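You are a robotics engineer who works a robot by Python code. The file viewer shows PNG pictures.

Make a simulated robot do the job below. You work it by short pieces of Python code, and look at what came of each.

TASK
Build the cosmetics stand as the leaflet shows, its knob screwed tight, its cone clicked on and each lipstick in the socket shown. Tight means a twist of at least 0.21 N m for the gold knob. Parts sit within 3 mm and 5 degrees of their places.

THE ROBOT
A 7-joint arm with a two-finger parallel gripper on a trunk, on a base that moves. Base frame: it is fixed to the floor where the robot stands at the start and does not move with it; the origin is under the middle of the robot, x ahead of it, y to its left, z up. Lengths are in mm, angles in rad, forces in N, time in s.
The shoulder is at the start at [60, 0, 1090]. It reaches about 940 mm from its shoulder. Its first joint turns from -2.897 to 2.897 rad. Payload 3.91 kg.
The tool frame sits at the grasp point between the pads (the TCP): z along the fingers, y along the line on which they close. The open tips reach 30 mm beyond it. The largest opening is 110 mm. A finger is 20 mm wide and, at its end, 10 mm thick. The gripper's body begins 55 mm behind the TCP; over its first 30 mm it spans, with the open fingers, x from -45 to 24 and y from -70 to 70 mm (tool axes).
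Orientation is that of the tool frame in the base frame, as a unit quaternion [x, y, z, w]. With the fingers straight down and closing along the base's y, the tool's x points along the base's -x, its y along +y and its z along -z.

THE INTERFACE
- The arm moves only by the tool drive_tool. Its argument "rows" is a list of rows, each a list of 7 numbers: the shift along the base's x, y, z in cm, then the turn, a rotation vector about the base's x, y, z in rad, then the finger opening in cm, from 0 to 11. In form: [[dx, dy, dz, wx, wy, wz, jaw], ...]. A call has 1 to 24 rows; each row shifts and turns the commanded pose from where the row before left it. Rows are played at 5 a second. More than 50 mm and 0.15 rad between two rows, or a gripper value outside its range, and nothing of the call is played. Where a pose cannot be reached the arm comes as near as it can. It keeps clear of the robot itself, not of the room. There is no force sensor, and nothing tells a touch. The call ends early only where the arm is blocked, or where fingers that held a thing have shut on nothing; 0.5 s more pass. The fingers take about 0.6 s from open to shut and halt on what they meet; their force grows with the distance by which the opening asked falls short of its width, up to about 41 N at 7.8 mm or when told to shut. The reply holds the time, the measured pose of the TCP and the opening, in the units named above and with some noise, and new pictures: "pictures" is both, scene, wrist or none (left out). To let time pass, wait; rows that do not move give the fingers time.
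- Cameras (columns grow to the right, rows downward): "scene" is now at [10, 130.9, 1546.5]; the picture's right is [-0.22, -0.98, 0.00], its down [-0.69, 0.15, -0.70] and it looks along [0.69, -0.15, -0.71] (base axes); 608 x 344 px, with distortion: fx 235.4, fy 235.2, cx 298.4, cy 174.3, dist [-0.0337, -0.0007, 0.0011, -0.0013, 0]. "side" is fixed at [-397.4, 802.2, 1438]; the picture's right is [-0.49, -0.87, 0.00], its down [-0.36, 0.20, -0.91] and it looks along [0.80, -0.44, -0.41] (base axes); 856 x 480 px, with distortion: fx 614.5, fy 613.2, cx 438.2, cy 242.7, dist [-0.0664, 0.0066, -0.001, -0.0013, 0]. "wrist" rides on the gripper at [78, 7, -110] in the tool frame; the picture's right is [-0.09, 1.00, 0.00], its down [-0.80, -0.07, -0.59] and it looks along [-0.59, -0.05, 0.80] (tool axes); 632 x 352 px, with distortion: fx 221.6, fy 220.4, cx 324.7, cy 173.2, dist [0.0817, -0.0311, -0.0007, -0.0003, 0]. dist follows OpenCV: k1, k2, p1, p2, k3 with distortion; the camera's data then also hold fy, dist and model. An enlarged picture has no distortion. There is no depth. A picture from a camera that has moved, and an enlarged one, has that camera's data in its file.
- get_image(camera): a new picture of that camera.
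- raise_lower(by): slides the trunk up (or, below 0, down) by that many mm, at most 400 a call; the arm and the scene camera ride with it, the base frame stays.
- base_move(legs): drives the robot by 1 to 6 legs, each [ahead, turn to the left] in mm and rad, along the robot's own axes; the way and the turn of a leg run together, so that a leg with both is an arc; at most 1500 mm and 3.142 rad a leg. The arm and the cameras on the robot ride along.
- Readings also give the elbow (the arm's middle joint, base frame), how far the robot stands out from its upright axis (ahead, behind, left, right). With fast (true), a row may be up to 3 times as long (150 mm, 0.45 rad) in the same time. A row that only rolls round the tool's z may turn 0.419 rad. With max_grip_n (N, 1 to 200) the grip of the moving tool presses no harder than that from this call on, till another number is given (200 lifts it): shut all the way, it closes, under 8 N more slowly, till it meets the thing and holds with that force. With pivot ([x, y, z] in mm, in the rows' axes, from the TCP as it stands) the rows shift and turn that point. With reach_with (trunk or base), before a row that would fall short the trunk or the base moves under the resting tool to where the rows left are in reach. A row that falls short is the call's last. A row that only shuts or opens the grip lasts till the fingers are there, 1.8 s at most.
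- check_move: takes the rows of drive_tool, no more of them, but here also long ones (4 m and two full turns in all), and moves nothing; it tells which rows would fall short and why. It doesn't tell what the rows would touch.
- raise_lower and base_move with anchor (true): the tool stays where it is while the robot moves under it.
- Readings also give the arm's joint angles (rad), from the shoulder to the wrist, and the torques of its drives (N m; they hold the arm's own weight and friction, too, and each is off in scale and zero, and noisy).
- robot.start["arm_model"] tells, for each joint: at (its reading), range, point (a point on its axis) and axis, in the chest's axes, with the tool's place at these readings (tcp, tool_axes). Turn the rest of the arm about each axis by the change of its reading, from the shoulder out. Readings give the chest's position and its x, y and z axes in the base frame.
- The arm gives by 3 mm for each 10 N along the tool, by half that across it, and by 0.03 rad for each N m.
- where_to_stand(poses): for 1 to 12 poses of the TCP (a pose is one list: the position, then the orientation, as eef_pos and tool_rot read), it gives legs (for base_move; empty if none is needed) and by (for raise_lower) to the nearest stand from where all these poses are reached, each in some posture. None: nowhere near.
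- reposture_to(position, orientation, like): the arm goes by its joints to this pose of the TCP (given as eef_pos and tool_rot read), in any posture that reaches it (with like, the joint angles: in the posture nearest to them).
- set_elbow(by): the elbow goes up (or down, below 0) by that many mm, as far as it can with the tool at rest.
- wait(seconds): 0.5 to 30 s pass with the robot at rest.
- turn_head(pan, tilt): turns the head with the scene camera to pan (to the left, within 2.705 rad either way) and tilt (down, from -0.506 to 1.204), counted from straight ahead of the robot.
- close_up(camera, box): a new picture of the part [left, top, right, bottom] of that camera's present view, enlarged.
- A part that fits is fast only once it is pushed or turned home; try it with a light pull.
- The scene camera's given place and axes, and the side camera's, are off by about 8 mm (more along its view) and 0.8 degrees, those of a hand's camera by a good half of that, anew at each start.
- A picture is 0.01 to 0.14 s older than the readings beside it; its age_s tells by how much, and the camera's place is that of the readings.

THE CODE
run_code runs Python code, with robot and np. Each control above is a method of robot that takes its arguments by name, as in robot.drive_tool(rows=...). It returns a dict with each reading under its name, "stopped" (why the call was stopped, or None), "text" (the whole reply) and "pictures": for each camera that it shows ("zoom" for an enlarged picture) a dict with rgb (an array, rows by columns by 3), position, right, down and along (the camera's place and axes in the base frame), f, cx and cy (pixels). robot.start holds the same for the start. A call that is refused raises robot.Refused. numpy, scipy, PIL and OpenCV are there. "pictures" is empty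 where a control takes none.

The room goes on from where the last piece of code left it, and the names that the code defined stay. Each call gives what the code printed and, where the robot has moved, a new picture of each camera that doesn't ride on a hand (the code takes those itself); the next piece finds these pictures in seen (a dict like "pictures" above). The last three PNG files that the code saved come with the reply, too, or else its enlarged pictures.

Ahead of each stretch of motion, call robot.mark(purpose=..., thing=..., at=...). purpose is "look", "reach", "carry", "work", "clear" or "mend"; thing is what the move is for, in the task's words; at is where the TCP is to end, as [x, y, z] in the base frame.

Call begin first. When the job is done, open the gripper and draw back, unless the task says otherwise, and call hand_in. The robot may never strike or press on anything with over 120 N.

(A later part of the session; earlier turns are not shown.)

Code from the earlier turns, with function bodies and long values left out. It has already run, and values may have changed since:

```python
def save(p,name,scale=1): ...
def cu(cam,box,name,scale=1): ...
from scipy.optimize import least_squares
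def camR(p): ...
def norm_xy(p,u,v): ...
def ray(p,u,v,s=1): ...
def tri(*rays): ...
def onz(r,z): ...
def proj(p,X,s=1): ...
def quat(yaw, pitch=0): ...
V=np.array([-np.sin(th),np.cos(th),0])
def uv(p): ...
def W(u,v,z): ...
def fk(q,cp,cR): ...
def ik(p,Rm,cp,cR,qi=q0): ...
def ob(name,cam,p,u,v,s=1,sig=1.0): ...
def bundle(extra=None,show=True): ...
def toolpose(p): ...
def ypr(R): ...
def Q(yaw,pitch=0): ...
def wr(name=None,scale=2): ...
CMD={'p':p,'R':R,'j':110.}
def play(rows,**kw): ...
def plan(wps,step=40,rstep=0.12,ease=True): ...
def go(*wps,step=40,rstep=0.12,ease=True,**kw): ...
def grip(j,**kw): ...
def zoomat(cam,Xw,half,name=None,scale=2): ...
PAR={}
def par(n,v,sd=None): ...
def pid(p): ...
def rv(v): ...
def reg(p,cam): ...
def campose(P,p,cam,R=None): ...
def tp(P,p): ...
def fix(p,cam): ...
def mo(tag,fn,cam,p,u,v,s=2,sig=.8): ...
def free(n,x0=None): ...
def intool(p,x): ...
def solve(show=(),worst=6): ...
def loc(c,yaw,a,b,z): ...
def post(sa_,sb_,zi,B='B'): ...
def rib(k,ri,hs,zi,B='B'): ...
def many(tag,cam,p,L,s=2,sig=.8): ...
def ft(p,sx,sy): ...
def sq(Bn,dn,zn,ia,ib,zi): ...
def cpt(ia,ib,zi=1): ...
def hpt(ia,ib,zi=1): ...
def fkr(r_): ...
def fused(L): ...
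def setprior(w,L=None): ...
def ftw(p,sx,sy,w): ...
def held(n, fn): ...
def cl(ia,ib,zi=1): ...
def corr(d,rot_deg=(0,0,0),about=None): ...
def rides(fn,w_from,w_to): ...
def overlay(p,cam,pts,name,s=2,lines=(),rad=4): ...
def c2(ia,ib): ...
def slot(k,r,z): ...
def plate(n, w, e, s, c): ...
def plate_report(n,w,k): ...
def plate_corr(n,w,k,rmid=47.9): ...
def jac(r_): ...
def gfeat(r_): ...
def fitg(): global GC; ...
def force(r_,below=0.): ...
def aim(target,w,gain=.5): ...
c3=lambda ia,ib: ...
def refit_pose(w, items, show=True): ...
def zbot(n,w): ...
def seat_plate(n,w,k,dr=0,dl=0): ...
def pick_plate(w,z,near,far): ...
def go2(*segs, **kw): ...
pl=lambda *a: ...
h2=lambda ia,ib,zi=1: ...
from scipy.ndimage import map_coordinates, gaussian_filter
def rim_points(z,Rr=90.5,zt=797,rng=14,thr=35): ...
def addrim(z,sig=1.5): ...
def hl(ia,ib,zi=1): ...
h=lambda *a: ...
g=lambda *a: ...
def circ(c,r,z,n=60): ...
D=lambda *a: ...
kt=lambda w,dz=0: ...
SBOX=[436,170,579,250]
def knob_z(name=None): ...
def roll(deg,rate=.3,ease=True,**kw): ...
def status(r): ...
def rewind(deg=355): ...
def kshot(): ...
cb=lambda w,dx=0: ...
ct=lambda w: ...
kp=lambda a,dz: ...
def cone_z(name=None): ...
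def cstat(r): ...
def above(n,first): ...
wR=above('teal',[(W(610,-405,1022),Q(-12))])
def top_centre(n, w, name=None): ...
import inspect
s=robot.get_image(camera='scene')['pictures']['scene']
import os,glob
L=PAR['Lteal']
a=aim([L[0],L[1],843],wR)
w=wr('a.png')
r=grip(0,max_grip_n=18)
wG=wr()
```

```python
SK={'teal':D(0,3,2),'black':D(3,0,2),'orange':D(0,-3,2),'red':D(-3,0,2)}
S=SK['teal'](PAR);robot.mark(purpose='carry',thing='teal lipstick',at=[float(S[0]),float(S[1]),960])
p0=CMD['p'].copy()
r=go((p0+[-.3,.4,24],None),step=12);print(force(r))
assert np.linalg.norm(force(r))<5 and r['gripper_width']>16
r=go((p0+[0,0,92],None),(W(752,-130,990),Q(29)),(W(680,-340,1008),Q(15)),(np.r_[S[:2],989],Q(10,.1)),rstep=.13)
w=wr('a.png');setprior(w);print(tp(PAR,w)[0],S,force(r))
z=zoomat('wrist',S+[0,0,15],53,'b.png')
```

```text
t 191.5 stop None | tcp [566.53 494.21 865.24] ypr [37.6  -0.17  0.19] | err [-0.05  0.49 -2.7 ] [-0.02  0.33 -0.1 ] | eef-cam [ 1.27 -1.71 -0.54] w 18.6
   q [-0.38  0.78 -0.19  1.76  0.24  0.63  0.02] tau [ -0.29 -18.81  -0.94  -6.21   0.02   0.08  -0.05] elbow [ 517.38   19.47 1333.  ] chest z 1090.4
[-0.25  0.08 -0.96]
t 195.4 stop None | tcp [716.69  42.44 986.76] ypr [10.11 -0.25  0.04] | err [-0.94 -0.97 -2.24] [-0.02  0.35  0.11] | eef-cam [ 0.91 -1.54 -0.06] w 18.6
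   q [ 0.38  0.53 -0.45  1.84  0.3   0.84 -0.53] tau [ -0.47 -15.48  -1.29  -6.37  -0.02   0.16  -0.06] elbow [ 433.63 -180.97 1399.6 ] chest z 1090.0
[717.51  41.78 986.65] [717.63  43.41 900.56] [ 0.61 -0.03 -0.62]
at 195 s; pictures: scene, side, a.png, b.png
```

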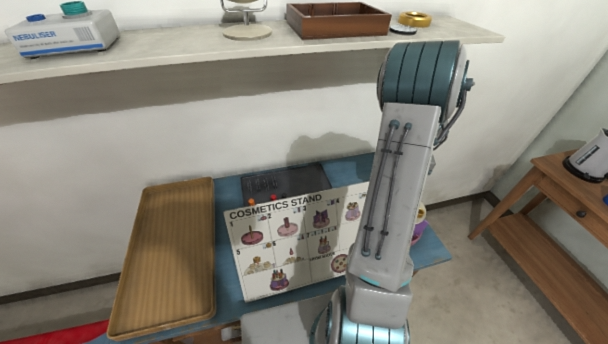

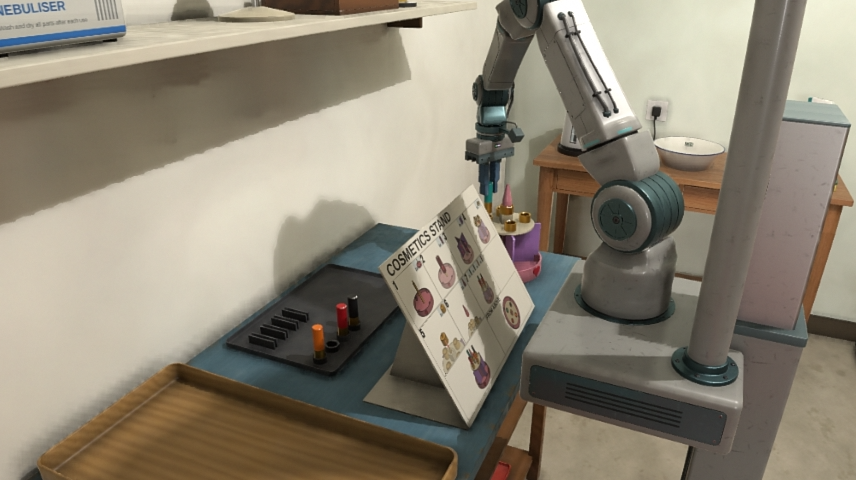

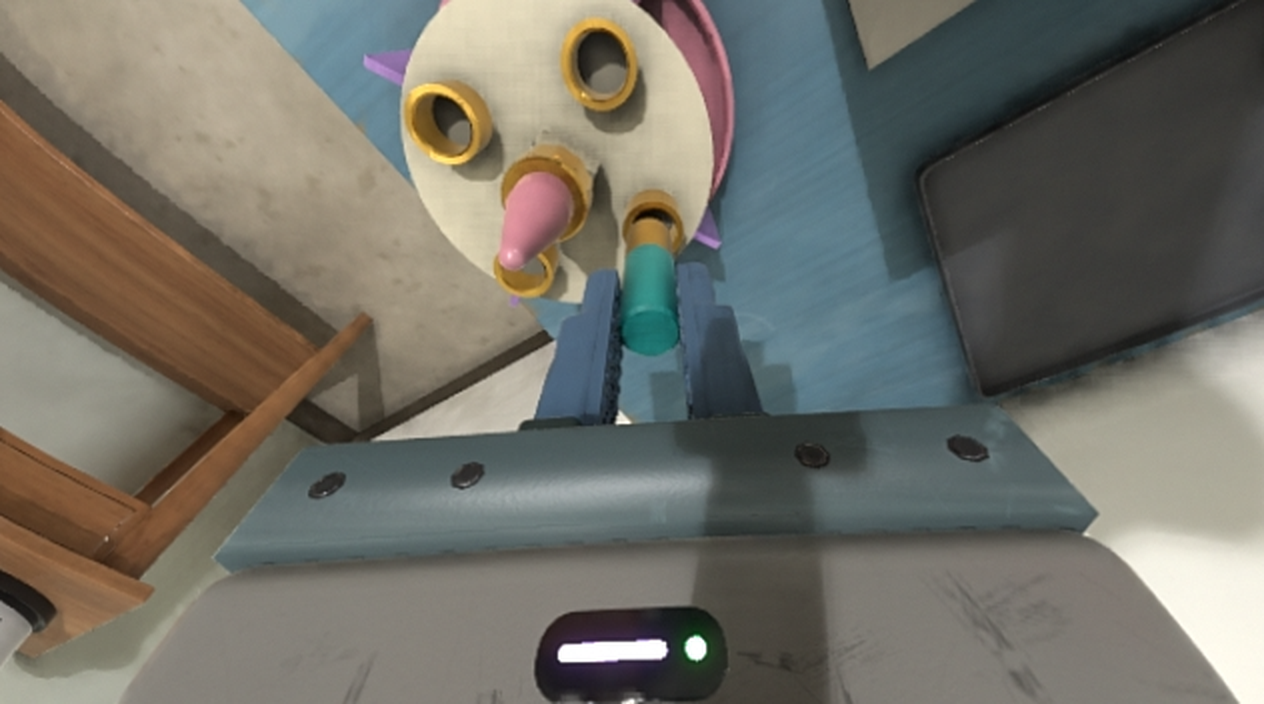

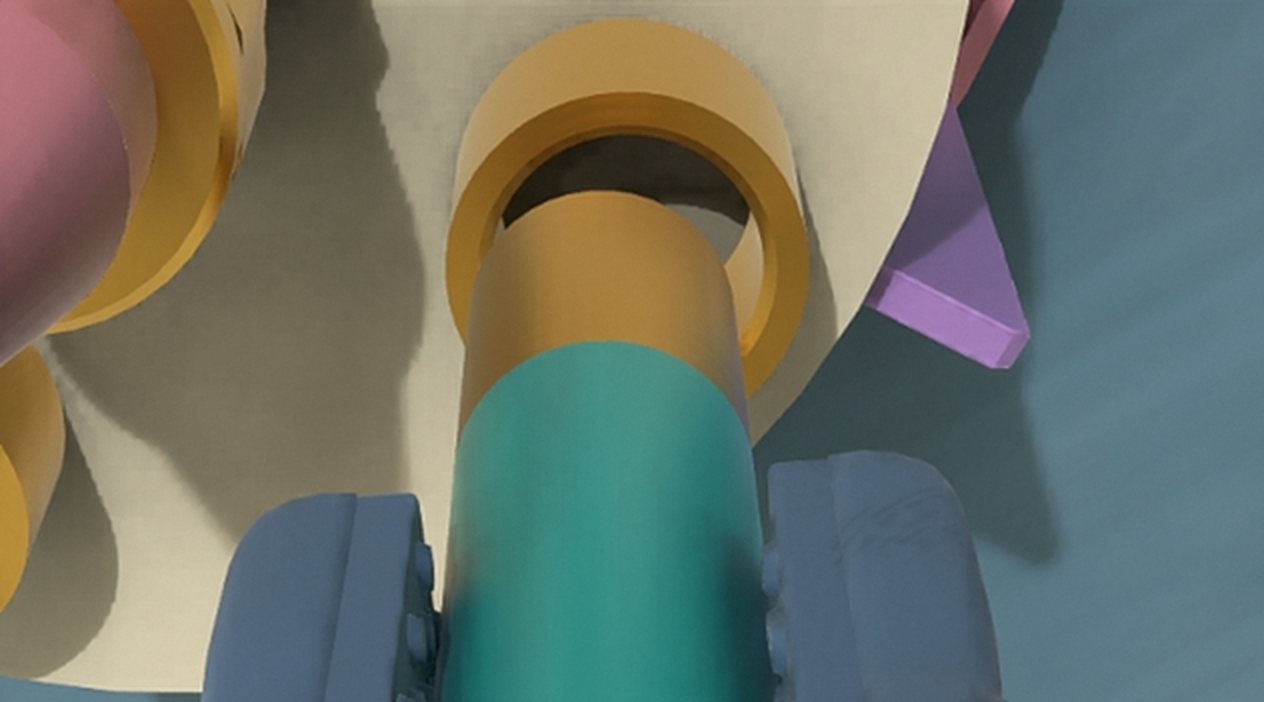

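```python
def edgefit(z,c,r,zt,angs,rng=14,it=3,fixr=False):
    q=fix(z,'wrist');im=gaussian_filter(z['rgb'].astype(float),(.7,.7,0));c=np.array(c[:2],float)
    for k in range(it):
        out=[]
        for a in np.radians(angs):
            e=np.array([np.cos(a),np.sin(a)]);pp=proj(q,np.array([np.r_[c+r*e,zt],np.r_[c+(r+1)*e,zt]]));n=pp[1]-pp[0];n/=np.linalg.norm(n)
            s=np.arange(-rng,rng+.1,.25);P_=pp[0]+s[:,None]*n
            if P_.min()<1 or P_[:,0].max()>im.shape[1]-2 or P_[:,1].max()>im.shape[0]-2: continue
            v=np.array([map_coordinates(im[...,j],P_.T[::-1],order=3) for j in range(3)]);g=np.linalg.norm(np.gradient(v,axis=1),axis=0)
            out.append(P_[g.argmax()])
        X=np.array([onz(q,a[0],a[1],zt,1) for a in out])[:,:2]
        s=least_squares(lambda x:np.hypot(*(X-x[:2]).T)-(r if fixr else x[2]),np.r_[c,r],loss='cauchy',f_scale=.15);c=s.x[:2];r=r if fixr else s.x[2];rng=max(3,rng/2)
    return c,r,np.median(np.abs(s.fun))
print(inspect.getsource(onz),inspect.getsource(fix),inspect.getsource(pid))
t,R=tp(PAR,w);B_=t+R@[0,0,76.8];print(B_)
overlay(z,'wrist',[S],'b.png',lines=[circ(S,13.7,S[2]),circ(B_,9.7,B_[2]),circ(t+R@[0,0,48],9.7,t[2]-48)]);
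```

```text
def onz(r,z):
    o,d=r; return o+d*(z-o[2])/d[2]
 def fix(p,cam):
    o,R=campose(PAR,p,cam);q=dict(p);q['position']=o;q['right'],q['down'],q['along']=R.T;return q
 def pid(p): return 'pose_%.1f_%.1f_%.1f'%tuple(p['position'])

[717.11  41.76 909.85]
at 195 s; pictures: b.png
```

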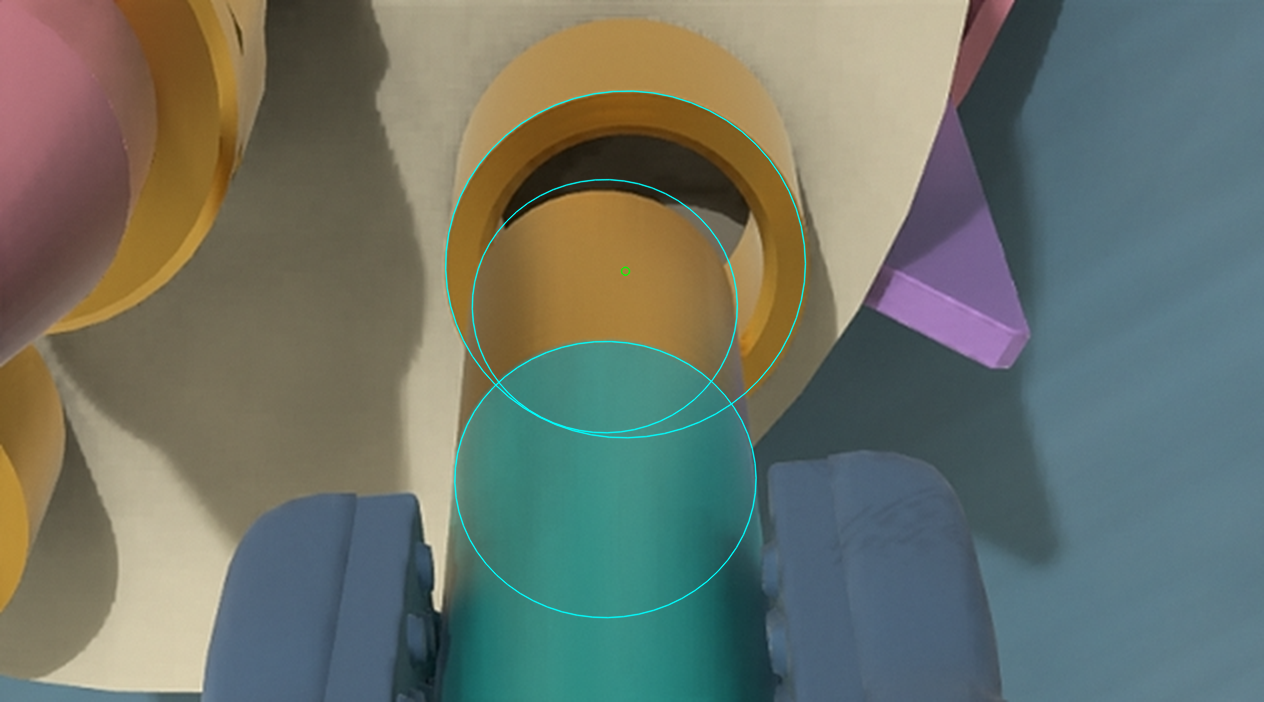

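```python
def edgefit(z,c,r,zt,angs,rng=10,it=3,fixr=False):
    q=fix(z,'wrist');im=gaussian_filter(z['rgb'].astype(float),(.7,.7,0));c=np.array(c[:2],float)
    for k in range(it):
        out=[]
        for a in np.radians(angs):
            e=np.array([np.cos(a),np.sin(a)]);pp=proj(q,np.array([np.r_[c+r*e,zt],np.r_[c+(r+1)*e,zt]]));n=pp[1]-pp[0];n/=np.linalg.norm(n)
            s=np.arange(-rng,rng+.1,.25);P_=pp[0]+s[:,None]*n
            if P_.min()<1 or P_[:,0].max()>im.shape[1]-2 or P_[:,1].max()>im.shape[0]-2: continue
            v=np.array([map_coordinates(im[...,j],P_.T[::-1],order=1) for j in range(3)]);g=gaussian_filter(np.linalg.norm(np.gradient(v,axis=1),axis=0),2)
            out.append(P_[g.argmax()])
        X=np.array([onz(ray(q,a[0],a[1],1),zt) for a in out])[:,:2]
        s=least_squares(lambda x:np.hypot(*(X-x[:2]).T)-(r if fixr else x[2]),np.r_[c,r],loss='cauchy',f_scale=.15);c=s.x[:2];r=r if fixr else s.x[2];rng=max(3,rng/2)
    return c,r,np.median(np.abs(s.fun))
def measure(n,w,ln,name='b.png'):
    S=SK[n](PAR);t,R=tp(PAR,w);B_=t+R@[0,0,ln-1.5];yaw=ypr(CMD['R'])[0]
    z=zoomat('wrist',S+[0,0,15],53)
    cs,rs,e1=edgefit(z,S,13.75,S[2],yaw+180+np.arange(-100,101,4.),fixr=True)
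    cb,rb,e2=edgefit(z,B_,9.7,B_[2],yaw+180+np.arange(-80,81,4.),rng=6,fixr=True)
    overlay(z,'wrist',[],name,lines=[circ(cs,rs,S[2]),circ(cb,rb,B_[2])])
    print('tcp',t,'socket',cs,e1,'model',S[:2],'foot',cb,e2,'model',B_,'=> need',cs-cb,'track',t-CMD['p']);return cs-cb
d=measure('teal',w,76.8,'c.png')
r=go((CMD['p']+np.r_[.6*d,-7],None),step=4)
w=wr();setprior(w);print(force(r));d=measure('teal',w,76.8)
```

```text
tcp [717.51  41.78 986.65] socket [717.71  43.55] 0.0385795369633577 model [717.63  43.41] foot [717.39  41.56] 0.0020936684590502352 model [717.12  41.76 911.35] => need [0.32 1.99] track [-0.12 -1.62 -2.35]
t 196.2 stop None | tcp [717.22  44.53 979.81] ypr [10.13 -0.15 -0.05] | err [-0.61 -0.07 -2.19] [-0.09  0.23  0.13] | eef-cam [-0.32 -0.53 -1.91] w 18.6
   q [ 0.38  0.55 -0.44  1.85  0.3   0.82 -0.53] tau [  0.52 -15.88  -0.89  -6.64   0.06  -0.06  -0.11] elbow [ 436.32 -179.53 1398.3 ] chest z 1090.0
[-0.5  -0.01 -0.4 ]
tcp [717.56  43.75 978.87] socket [717.65  43.43] 0.03523639249273458 model [717.63  43.41] foot [717.51  43.42] 0.0017585948895515457 model [717.24  43.66 903.57] => need [0.14 0.01] track [-0.27 -0.85 -3.13]
at 196 s; pictures: scene, side, c.png, b.png
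```

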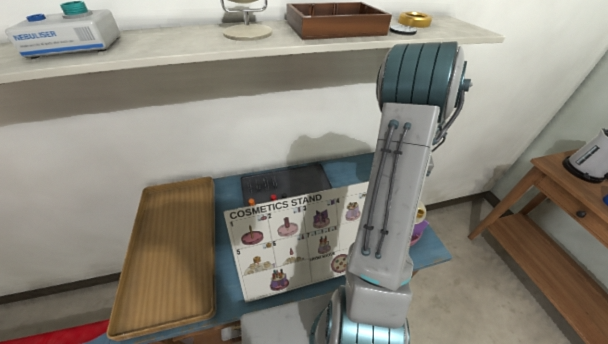

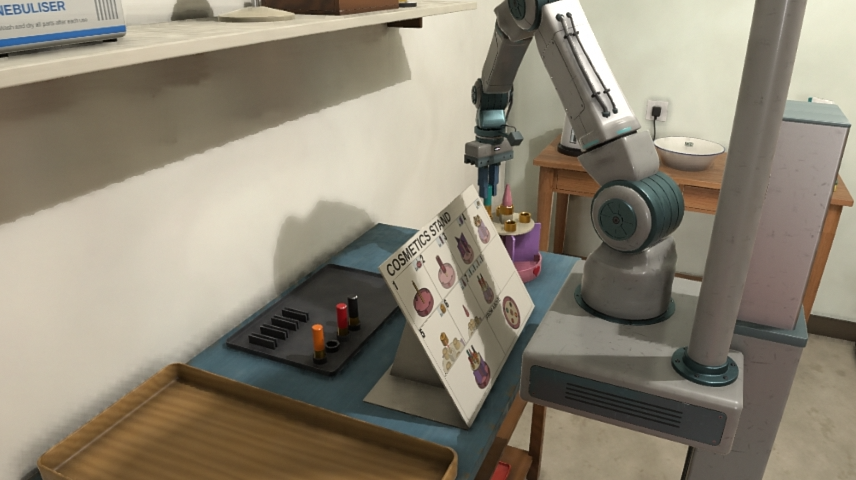

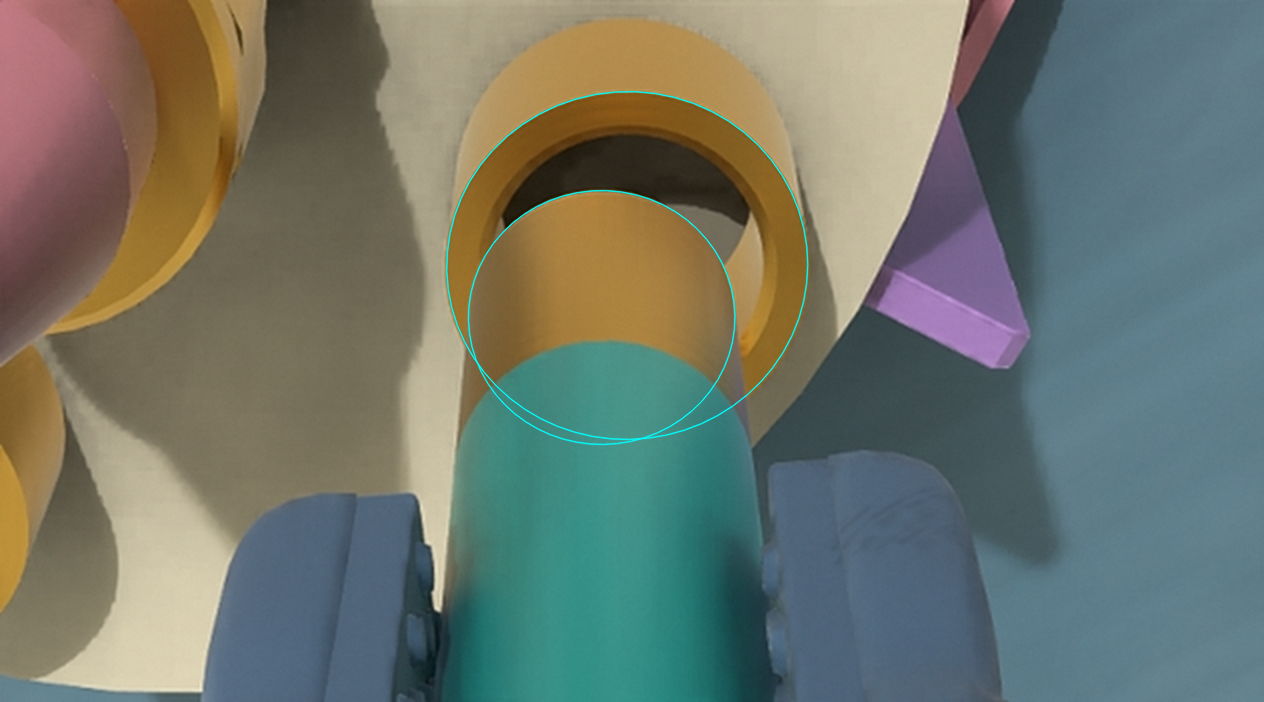

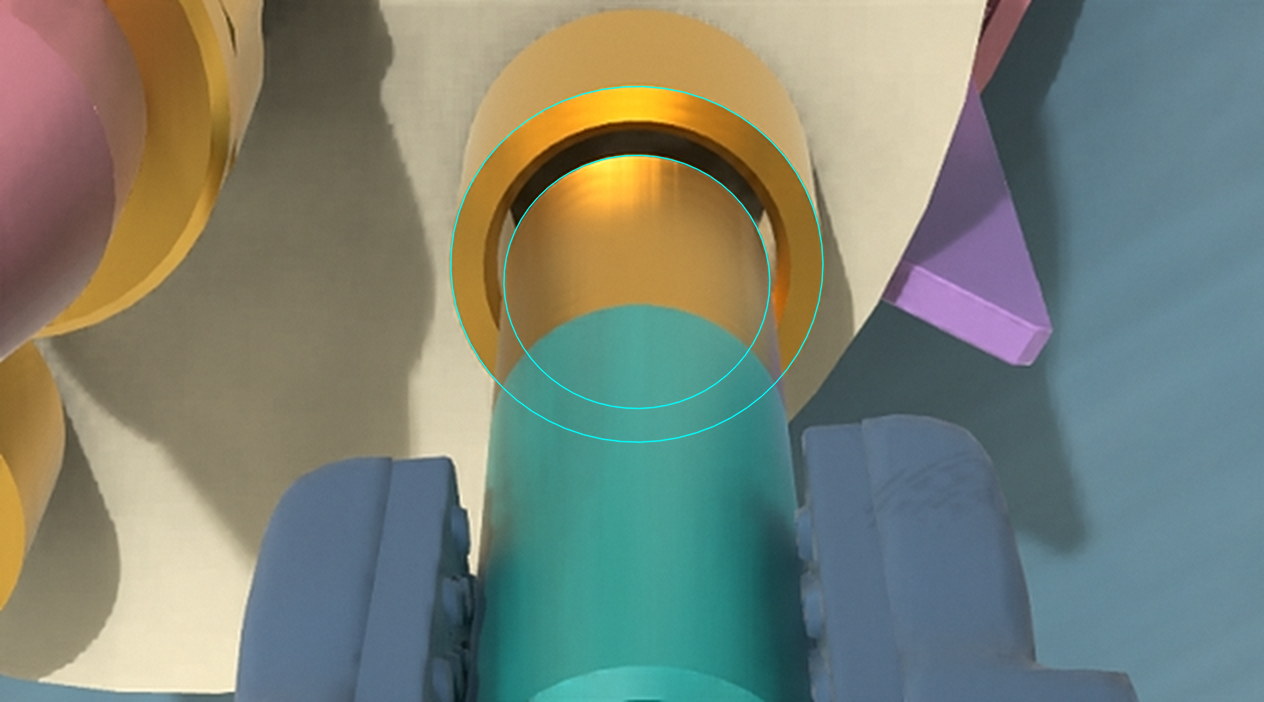

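```python
r=go((np.r_[CMD['p'][:2]+[0,-.2],960.5],None),step=5)
w=wr();setprior(w);print(force(r,70),tp(PAR,w)[0])
z=zoomat('wrist',S+[0,0,15],53);t,R=tp(PAR,w)
cs,rs,e1=edgefit(z,S,13.75,S[2],190+np.arange(-100,101,4.));print(cs,rs,e1)
overlay(z,'wrist',[],'b.png',lines=[circ(cs,rs,S[2])]);cu('side',SBOX,'c.png');
```

```text
t 197.6 stop None | tcp [717.38  44.38 961.1 ] ypr [10.16  0.   -0.02] | err [-0.45 -0.02  0.6 ] [-0.04  0.09  0.16] | eef-cam [ 0.92 -0.78 -0.9 ] w 18.6
   q [ 0.4   0.58 -0.42  1.86  0.32  0.78 -0.55] tau [  0.5  -13.68  -0.57  -5.22   0.1   -0.03  -0.15] elbow [ 442.4  -185.54 1390.  ] chest z 1090.3
[-0.34 -0.13  4.65] [717.74  43.72 960.61]
[718.15  42.85] 13.879783693545892 0.0016628789786725662
at 198 s; pictures: scene, side, b.png, c.png
```

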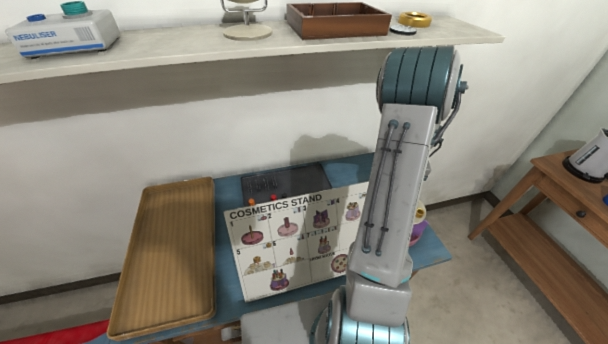

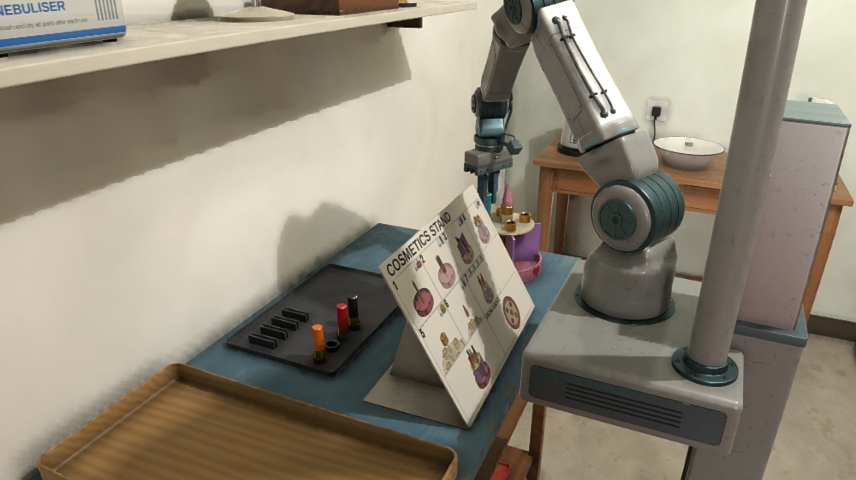

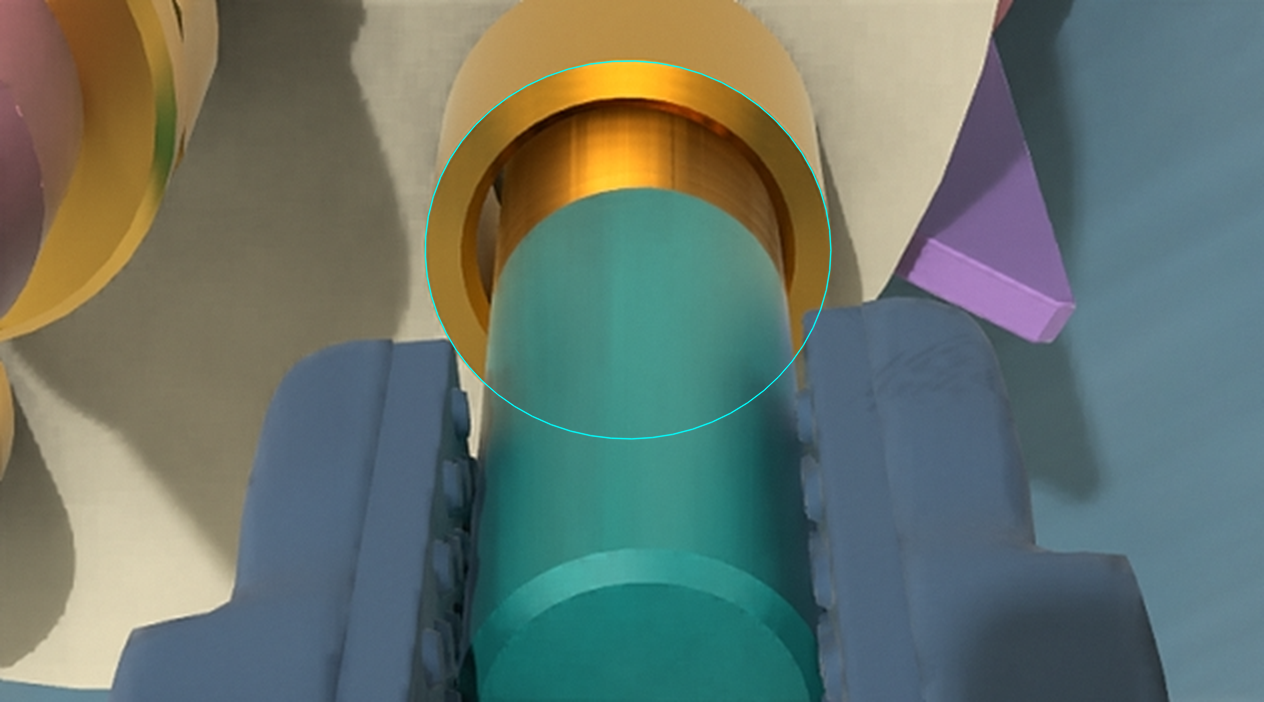

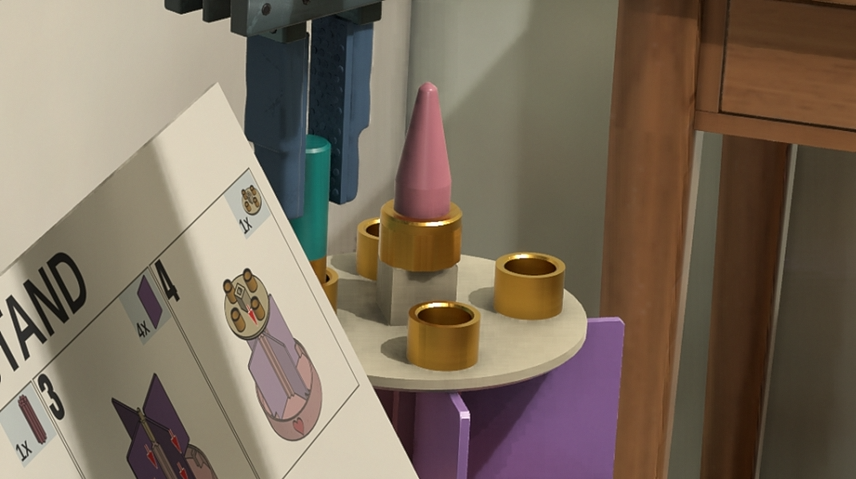

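```python
p=CMD['p'].copy();robot.mark(purpose='clear',thing='teal lipstick',at=[float(p[0]),float(p[1]),1000])
grip(31);r=go((np.r_[p[:2],1000],None),step=22)
w=wr('c.png')
wR=above('black',[(W(640,-370,1008),Q(14))])
z=top_centre('black',wR,'b.png');save(wR,'a.png',2);print(tp(PAR,wR)[0])
```

```text
t 198.2 stop None | tcp [717.87  46.61 957.01] ypr [10.23 -0.22 -0.07] | err [ 0.04  2.21 -3.49] [-0.12  0.3   0.23] | eef-cam [ 0.13 -1.71  0.59] w 31.3
   q [ 0.4   0.58 -0.42  1.86  0.33  0.77 -0.55] tau [ -0.77 -15.48  -0.97  -5.99   0.04   0.1   -0.06] elbow [ 445.09 -187.3  1388.2 ] chest z 1090.1
t 199.0 stop None | tcp [716.77  45.19 997.09] ypr [10.16 -0.15  0.06] | err [-1.06  0.79 -2.91] [0.02 0.25 0.16] | eef-cam [ 0.53 -0.89  1.11] w 31.3
   q [ 0.38  0.51 -0.45  1.84  0.28  0.86 -0.52] tau [ -0.4  -15.07  -1.37  -6.53   0.01   0.06  -0.04] elbow [ 428.96 -174.81 1407.5 ] chest z 1090.1
t 202.3 stop None | tcp [616.55 424.45 876.82] ypr [37.62 -0.08 -0.14] | err [-1.39 -2.74 -1.18] [-0.21  0.06 -0.08] | eef-cam [ 0.65 -2.35 -0.52] w 31.3
   q [-0.25  0.74 -0.22  1.81  0.26  0.62 -0.16] tau [  0.28 -17.76  -0.44  -5.44   0.16  -0.12  -0.12] elbow [ 512.94  -22.16 1347.5 ] chest z 1090.2
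[616.69 423.25 876.3 ]
at 202 s; pictures: scene, side, c.png, b.png, a.png
```

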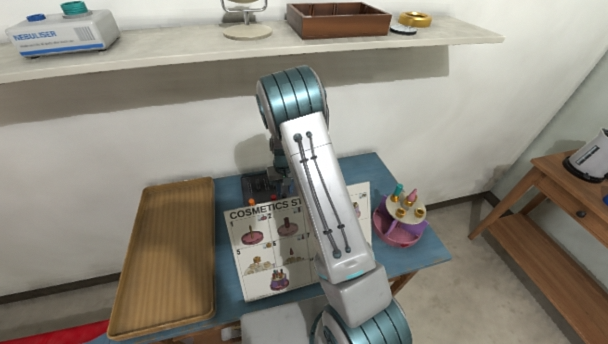

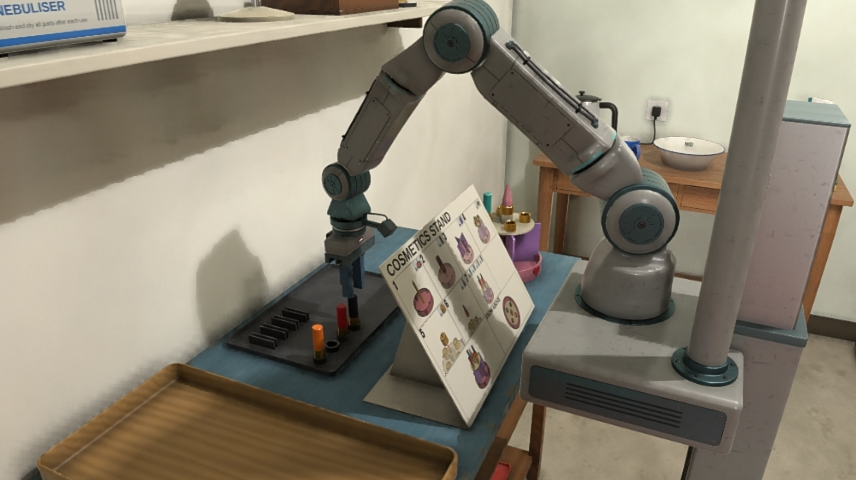

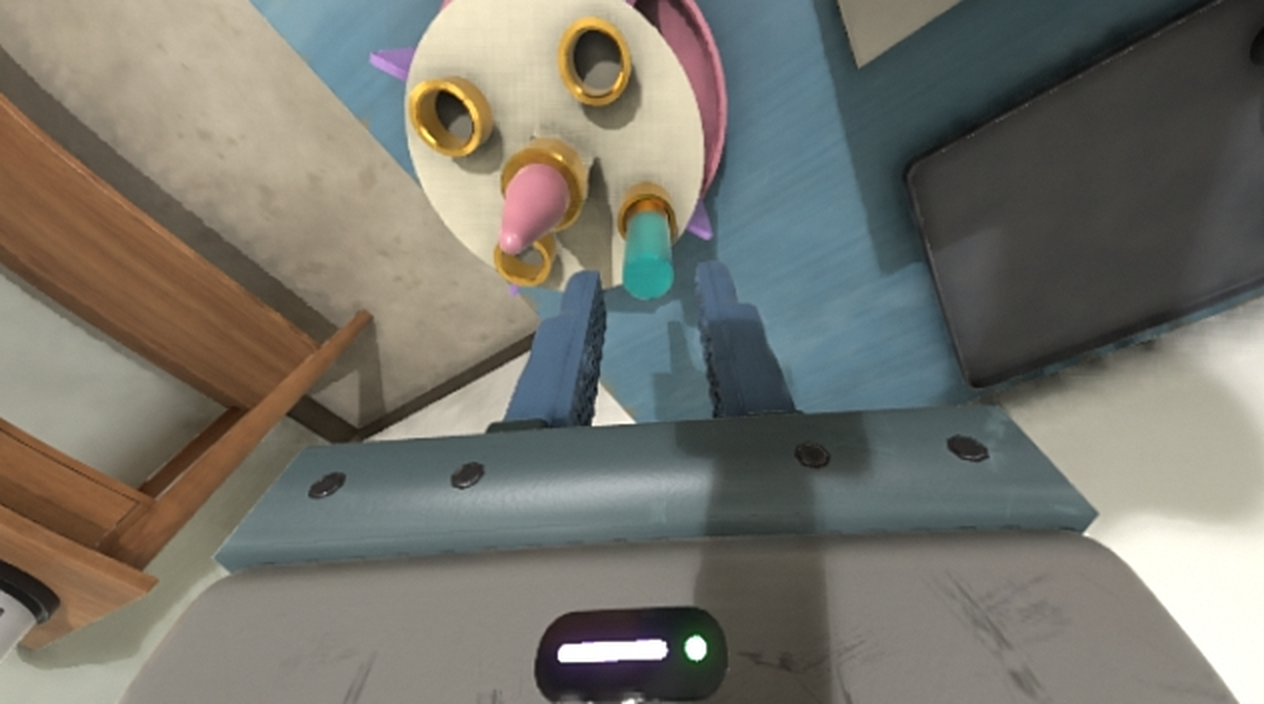

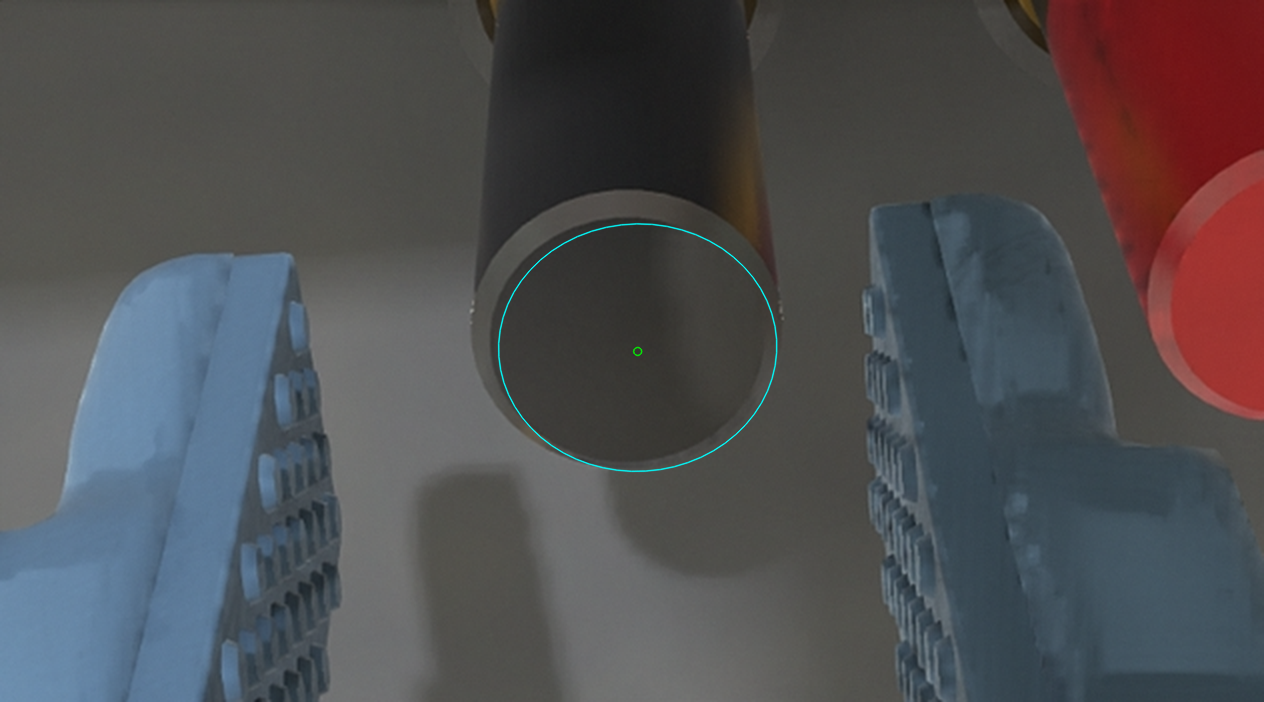

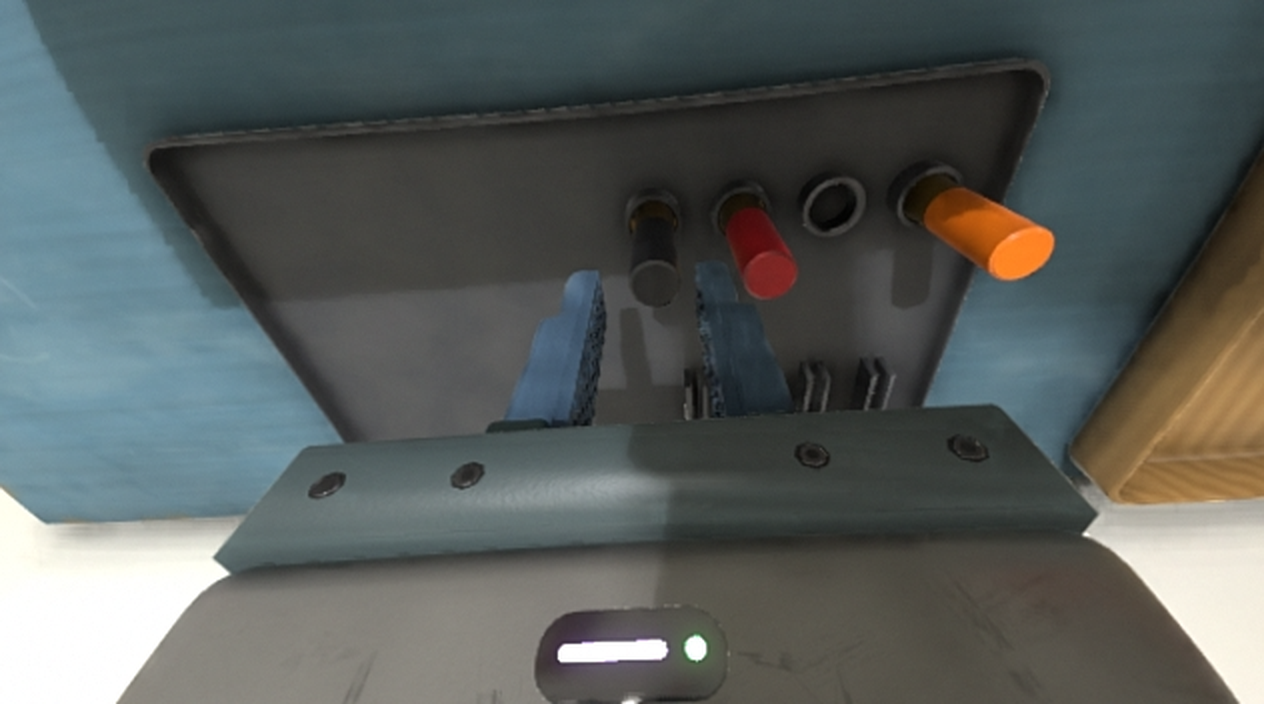

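```python
def take(n,wR,gain=.25):
    L=PAR['L'+n];z=zoomat('wrist',L,53);c,rr,e=edgefit(z,L,8.6,L[2],np.arange(0,360,6.),rng=7);print('top',c,rr,e,'model',L)
    c=(c+L[:2])/2 if np.linalg.norm(c-L[:2])<2 else L[:2]
    a=aim([c[0],c[1],843],wR,gain);a[2]=843.8
    r=go((a,Q(37.7,.1),31),step=16);w=wr();setprior(w);t=tp(PAR,w)[0];print(t,t[:2]-c,force(r))
    return c,t
c,t=take('black',wR)
if np.linalg.norm(t[:2]-c)<2.2:
    r=grip(0,max_grip_n=18);wG=wr();setprior(wG);tG=tp(PAR,wG)[0];print(tG,force(r))
z=zoomat('wrist',PAR['Lblack']-[0,0,25],70,'b.png');cu('scene',[345,182,460,247],'c.png',2);
```

```text
top [617.83 426.33] 8.566433354942538 0.02380807453385092 model [617.94 427.19 837.98]
t 203.5 stop None | tcp [618.63 425.63 842.36] ypr [37.58  0.03 -0.13] | err [ 0.43 -2.11 -1.44] [-0.15 -0.03 -0.12] | eef-cam [ 0.17 -0.23 -1.26] w 31.3
   q [-0.23  0.81 -0.2   1.8   0.27  0.56 -0.17] tau [  0.65 -18.54  -0.38  -4.69   0.06  -0.07  -0.03] elbow [ 538.03  -21.19 1324.4 ] chest z 1090.2
[618.18 425.58 841.68] [ 0.29 -1.17] [-0.26  0.03  1.42]
t 204.4 stop None | tcp [617.89 426.99 842.8 ] ypr [37.64 -0.09 -0.12] | err [-0.31 -0.75 -1.  ] [-0.21  0.08 -0.06] | eef-cam [ 1.11 -1.69 -1.2 ] w 18.3
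   q [-0.23  0.81 -0.2   1.8   0.27  0.56 -0.17] tau [ -0.58 -18.33  -0.73  -5.25   0.     0.05  -0.08] elbow [ 535.61  -23.1  1324.5 ] chest z 1090.2
[618.13 425.51 842.03] [-0.04  0.02  0.56]
at 204 s; pictures: scene, side, b.png, c.png
```

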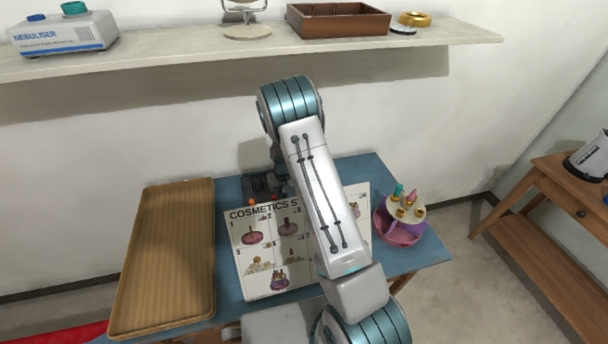

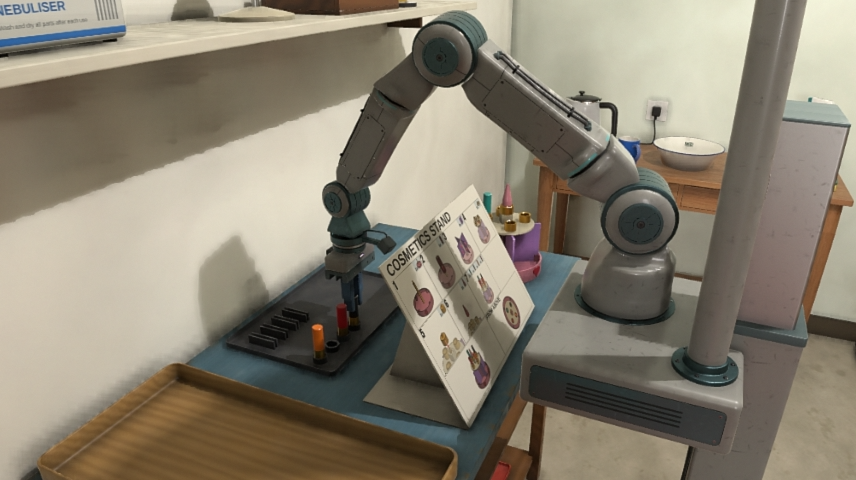

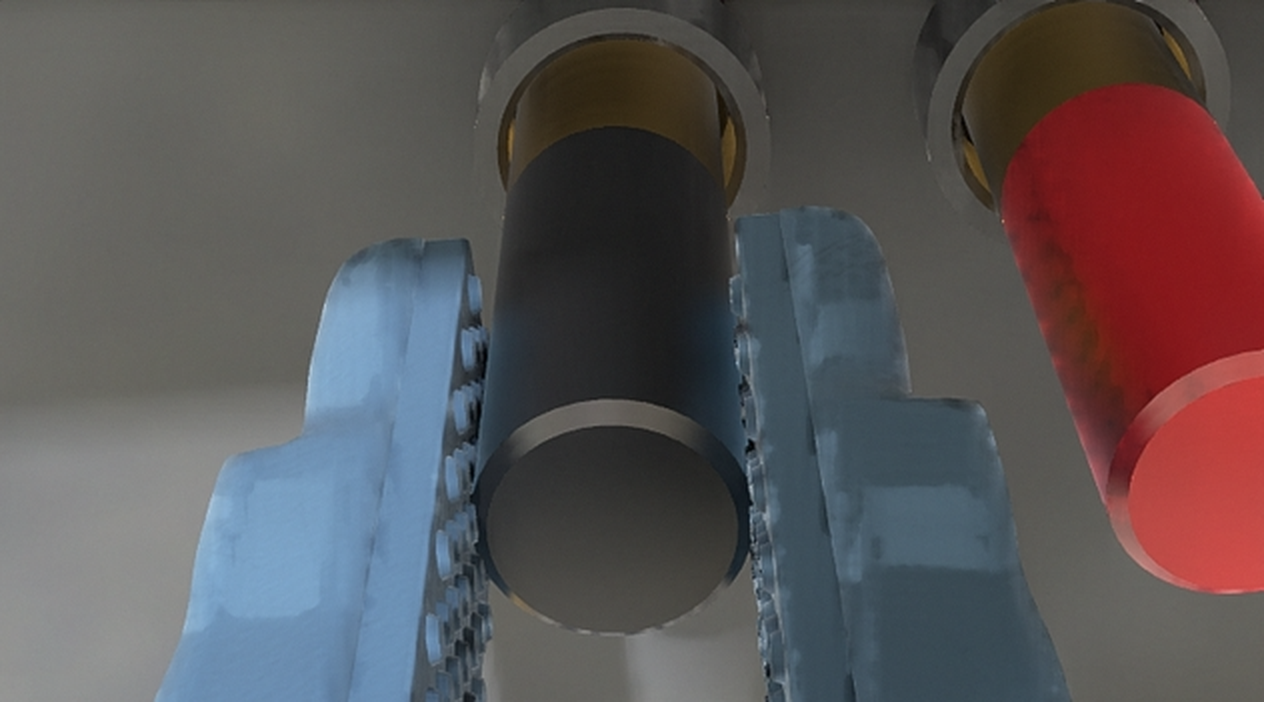

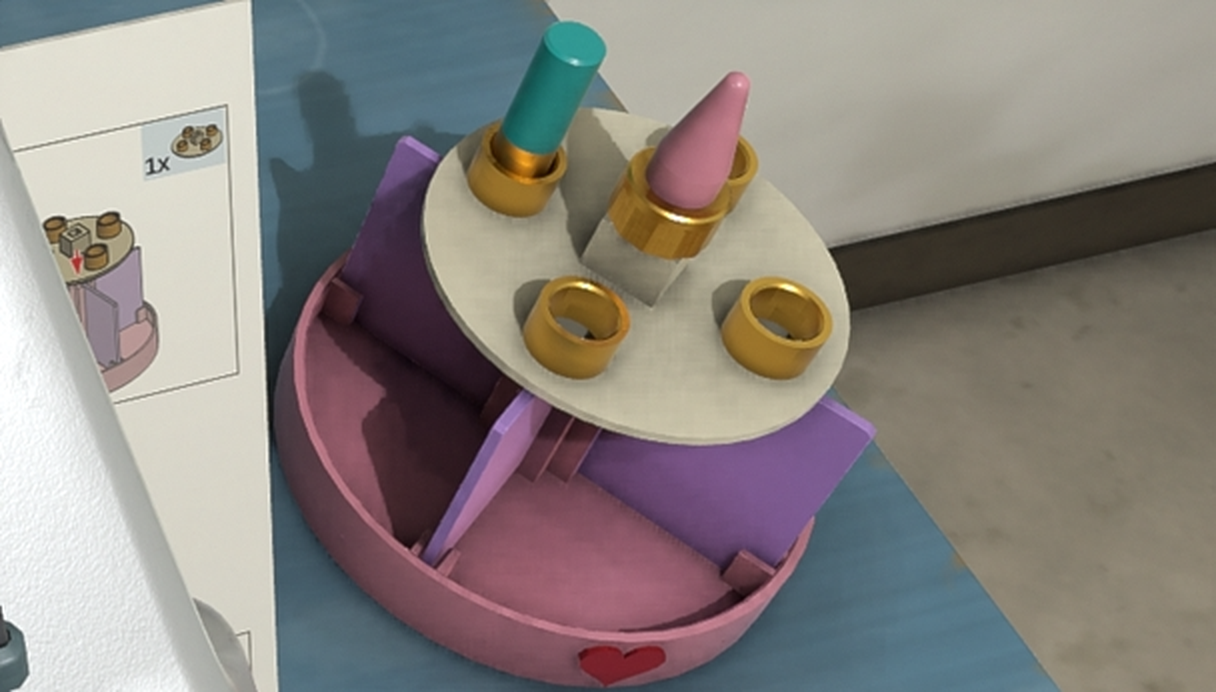

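```python
def liftout(n):
    S=SK[n](PAR);robot.mark(purpose='carry',thing=n+' lipstick',at=[float(S[0]),float(S[1]),960])
    p0=CMD['p'].copy();r=go((p0+[0,0,24],None),step=12);print(force(r))
    assert np.linalg.norm(force(r))<5 and r['gripper_width']>16
    return S,p0
S,p0=liftout('black');ln=tG[2]-765
r=go((p0+[0,0,70]-8*np.r_[V[:2],0],None),(W(748,-200,985),Q(33)),(W(692,-398,1006),Q(27)),(W(625,-470,1002),Q(25.3)),(np.r_[S[:2],989],Q(25,.1)),rstep=.13)
w=wr('a.png');setprior(w);print(force(r));d=measure('black',w,ln)
```

```text
t 205.3 stop None | tcp [619.16 425.74 865.22] ypr [37.68 -0.08 -0.19] | err [ 0.96 -2.   -2.58] [-0.26  0.03 -0.02] | eef-cam [-1.56 -0.54 -0.02] w 18.2
   q [-0.24  0.76 -0.21  1.8   0.26  0.6  -0.15] tau [ -0.49 -18.59  -0.57  -5.48  -0.01   0.11   0.  ] elbow [ 520.94  -20.48 1339.5 ] chest z 1090.2
[ 0.31  0.18 -0.67]
t 208.8 stop None | tcp [741.44 -17.75 987.67] ypr [25.1   0.06  0.03] | err [-1.72 -1.29 -1.33] [0.01 0.05 0.1 ] | eef-cam [ 2.26 -0.35 -0.67] w 18.2
   q [ 0.56  0.59 -0.38  1.71  0.27  0.89 -0.87] tau [ -0.4  -16.65  -1.21  -6.85  -0.02   0.02  -0.1 ] elbow [ 428.36 -218.35 1384.8 ] chest z 1090.6
[-0.08  0.17 -0.19]
tcp [742.53 -18.04 987.68] socket [742.86 -16.39] 0.038552997894306884 model [743.15 -16.47] foot [742.8  -17.46] 0.0036987013708991157 model [742.48 -18.05 912.14] => need [0.06 1.07] track [-0.62 -1.57 -1.32]
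at 209 s; pictures: scene, side, a.png, b.png
```

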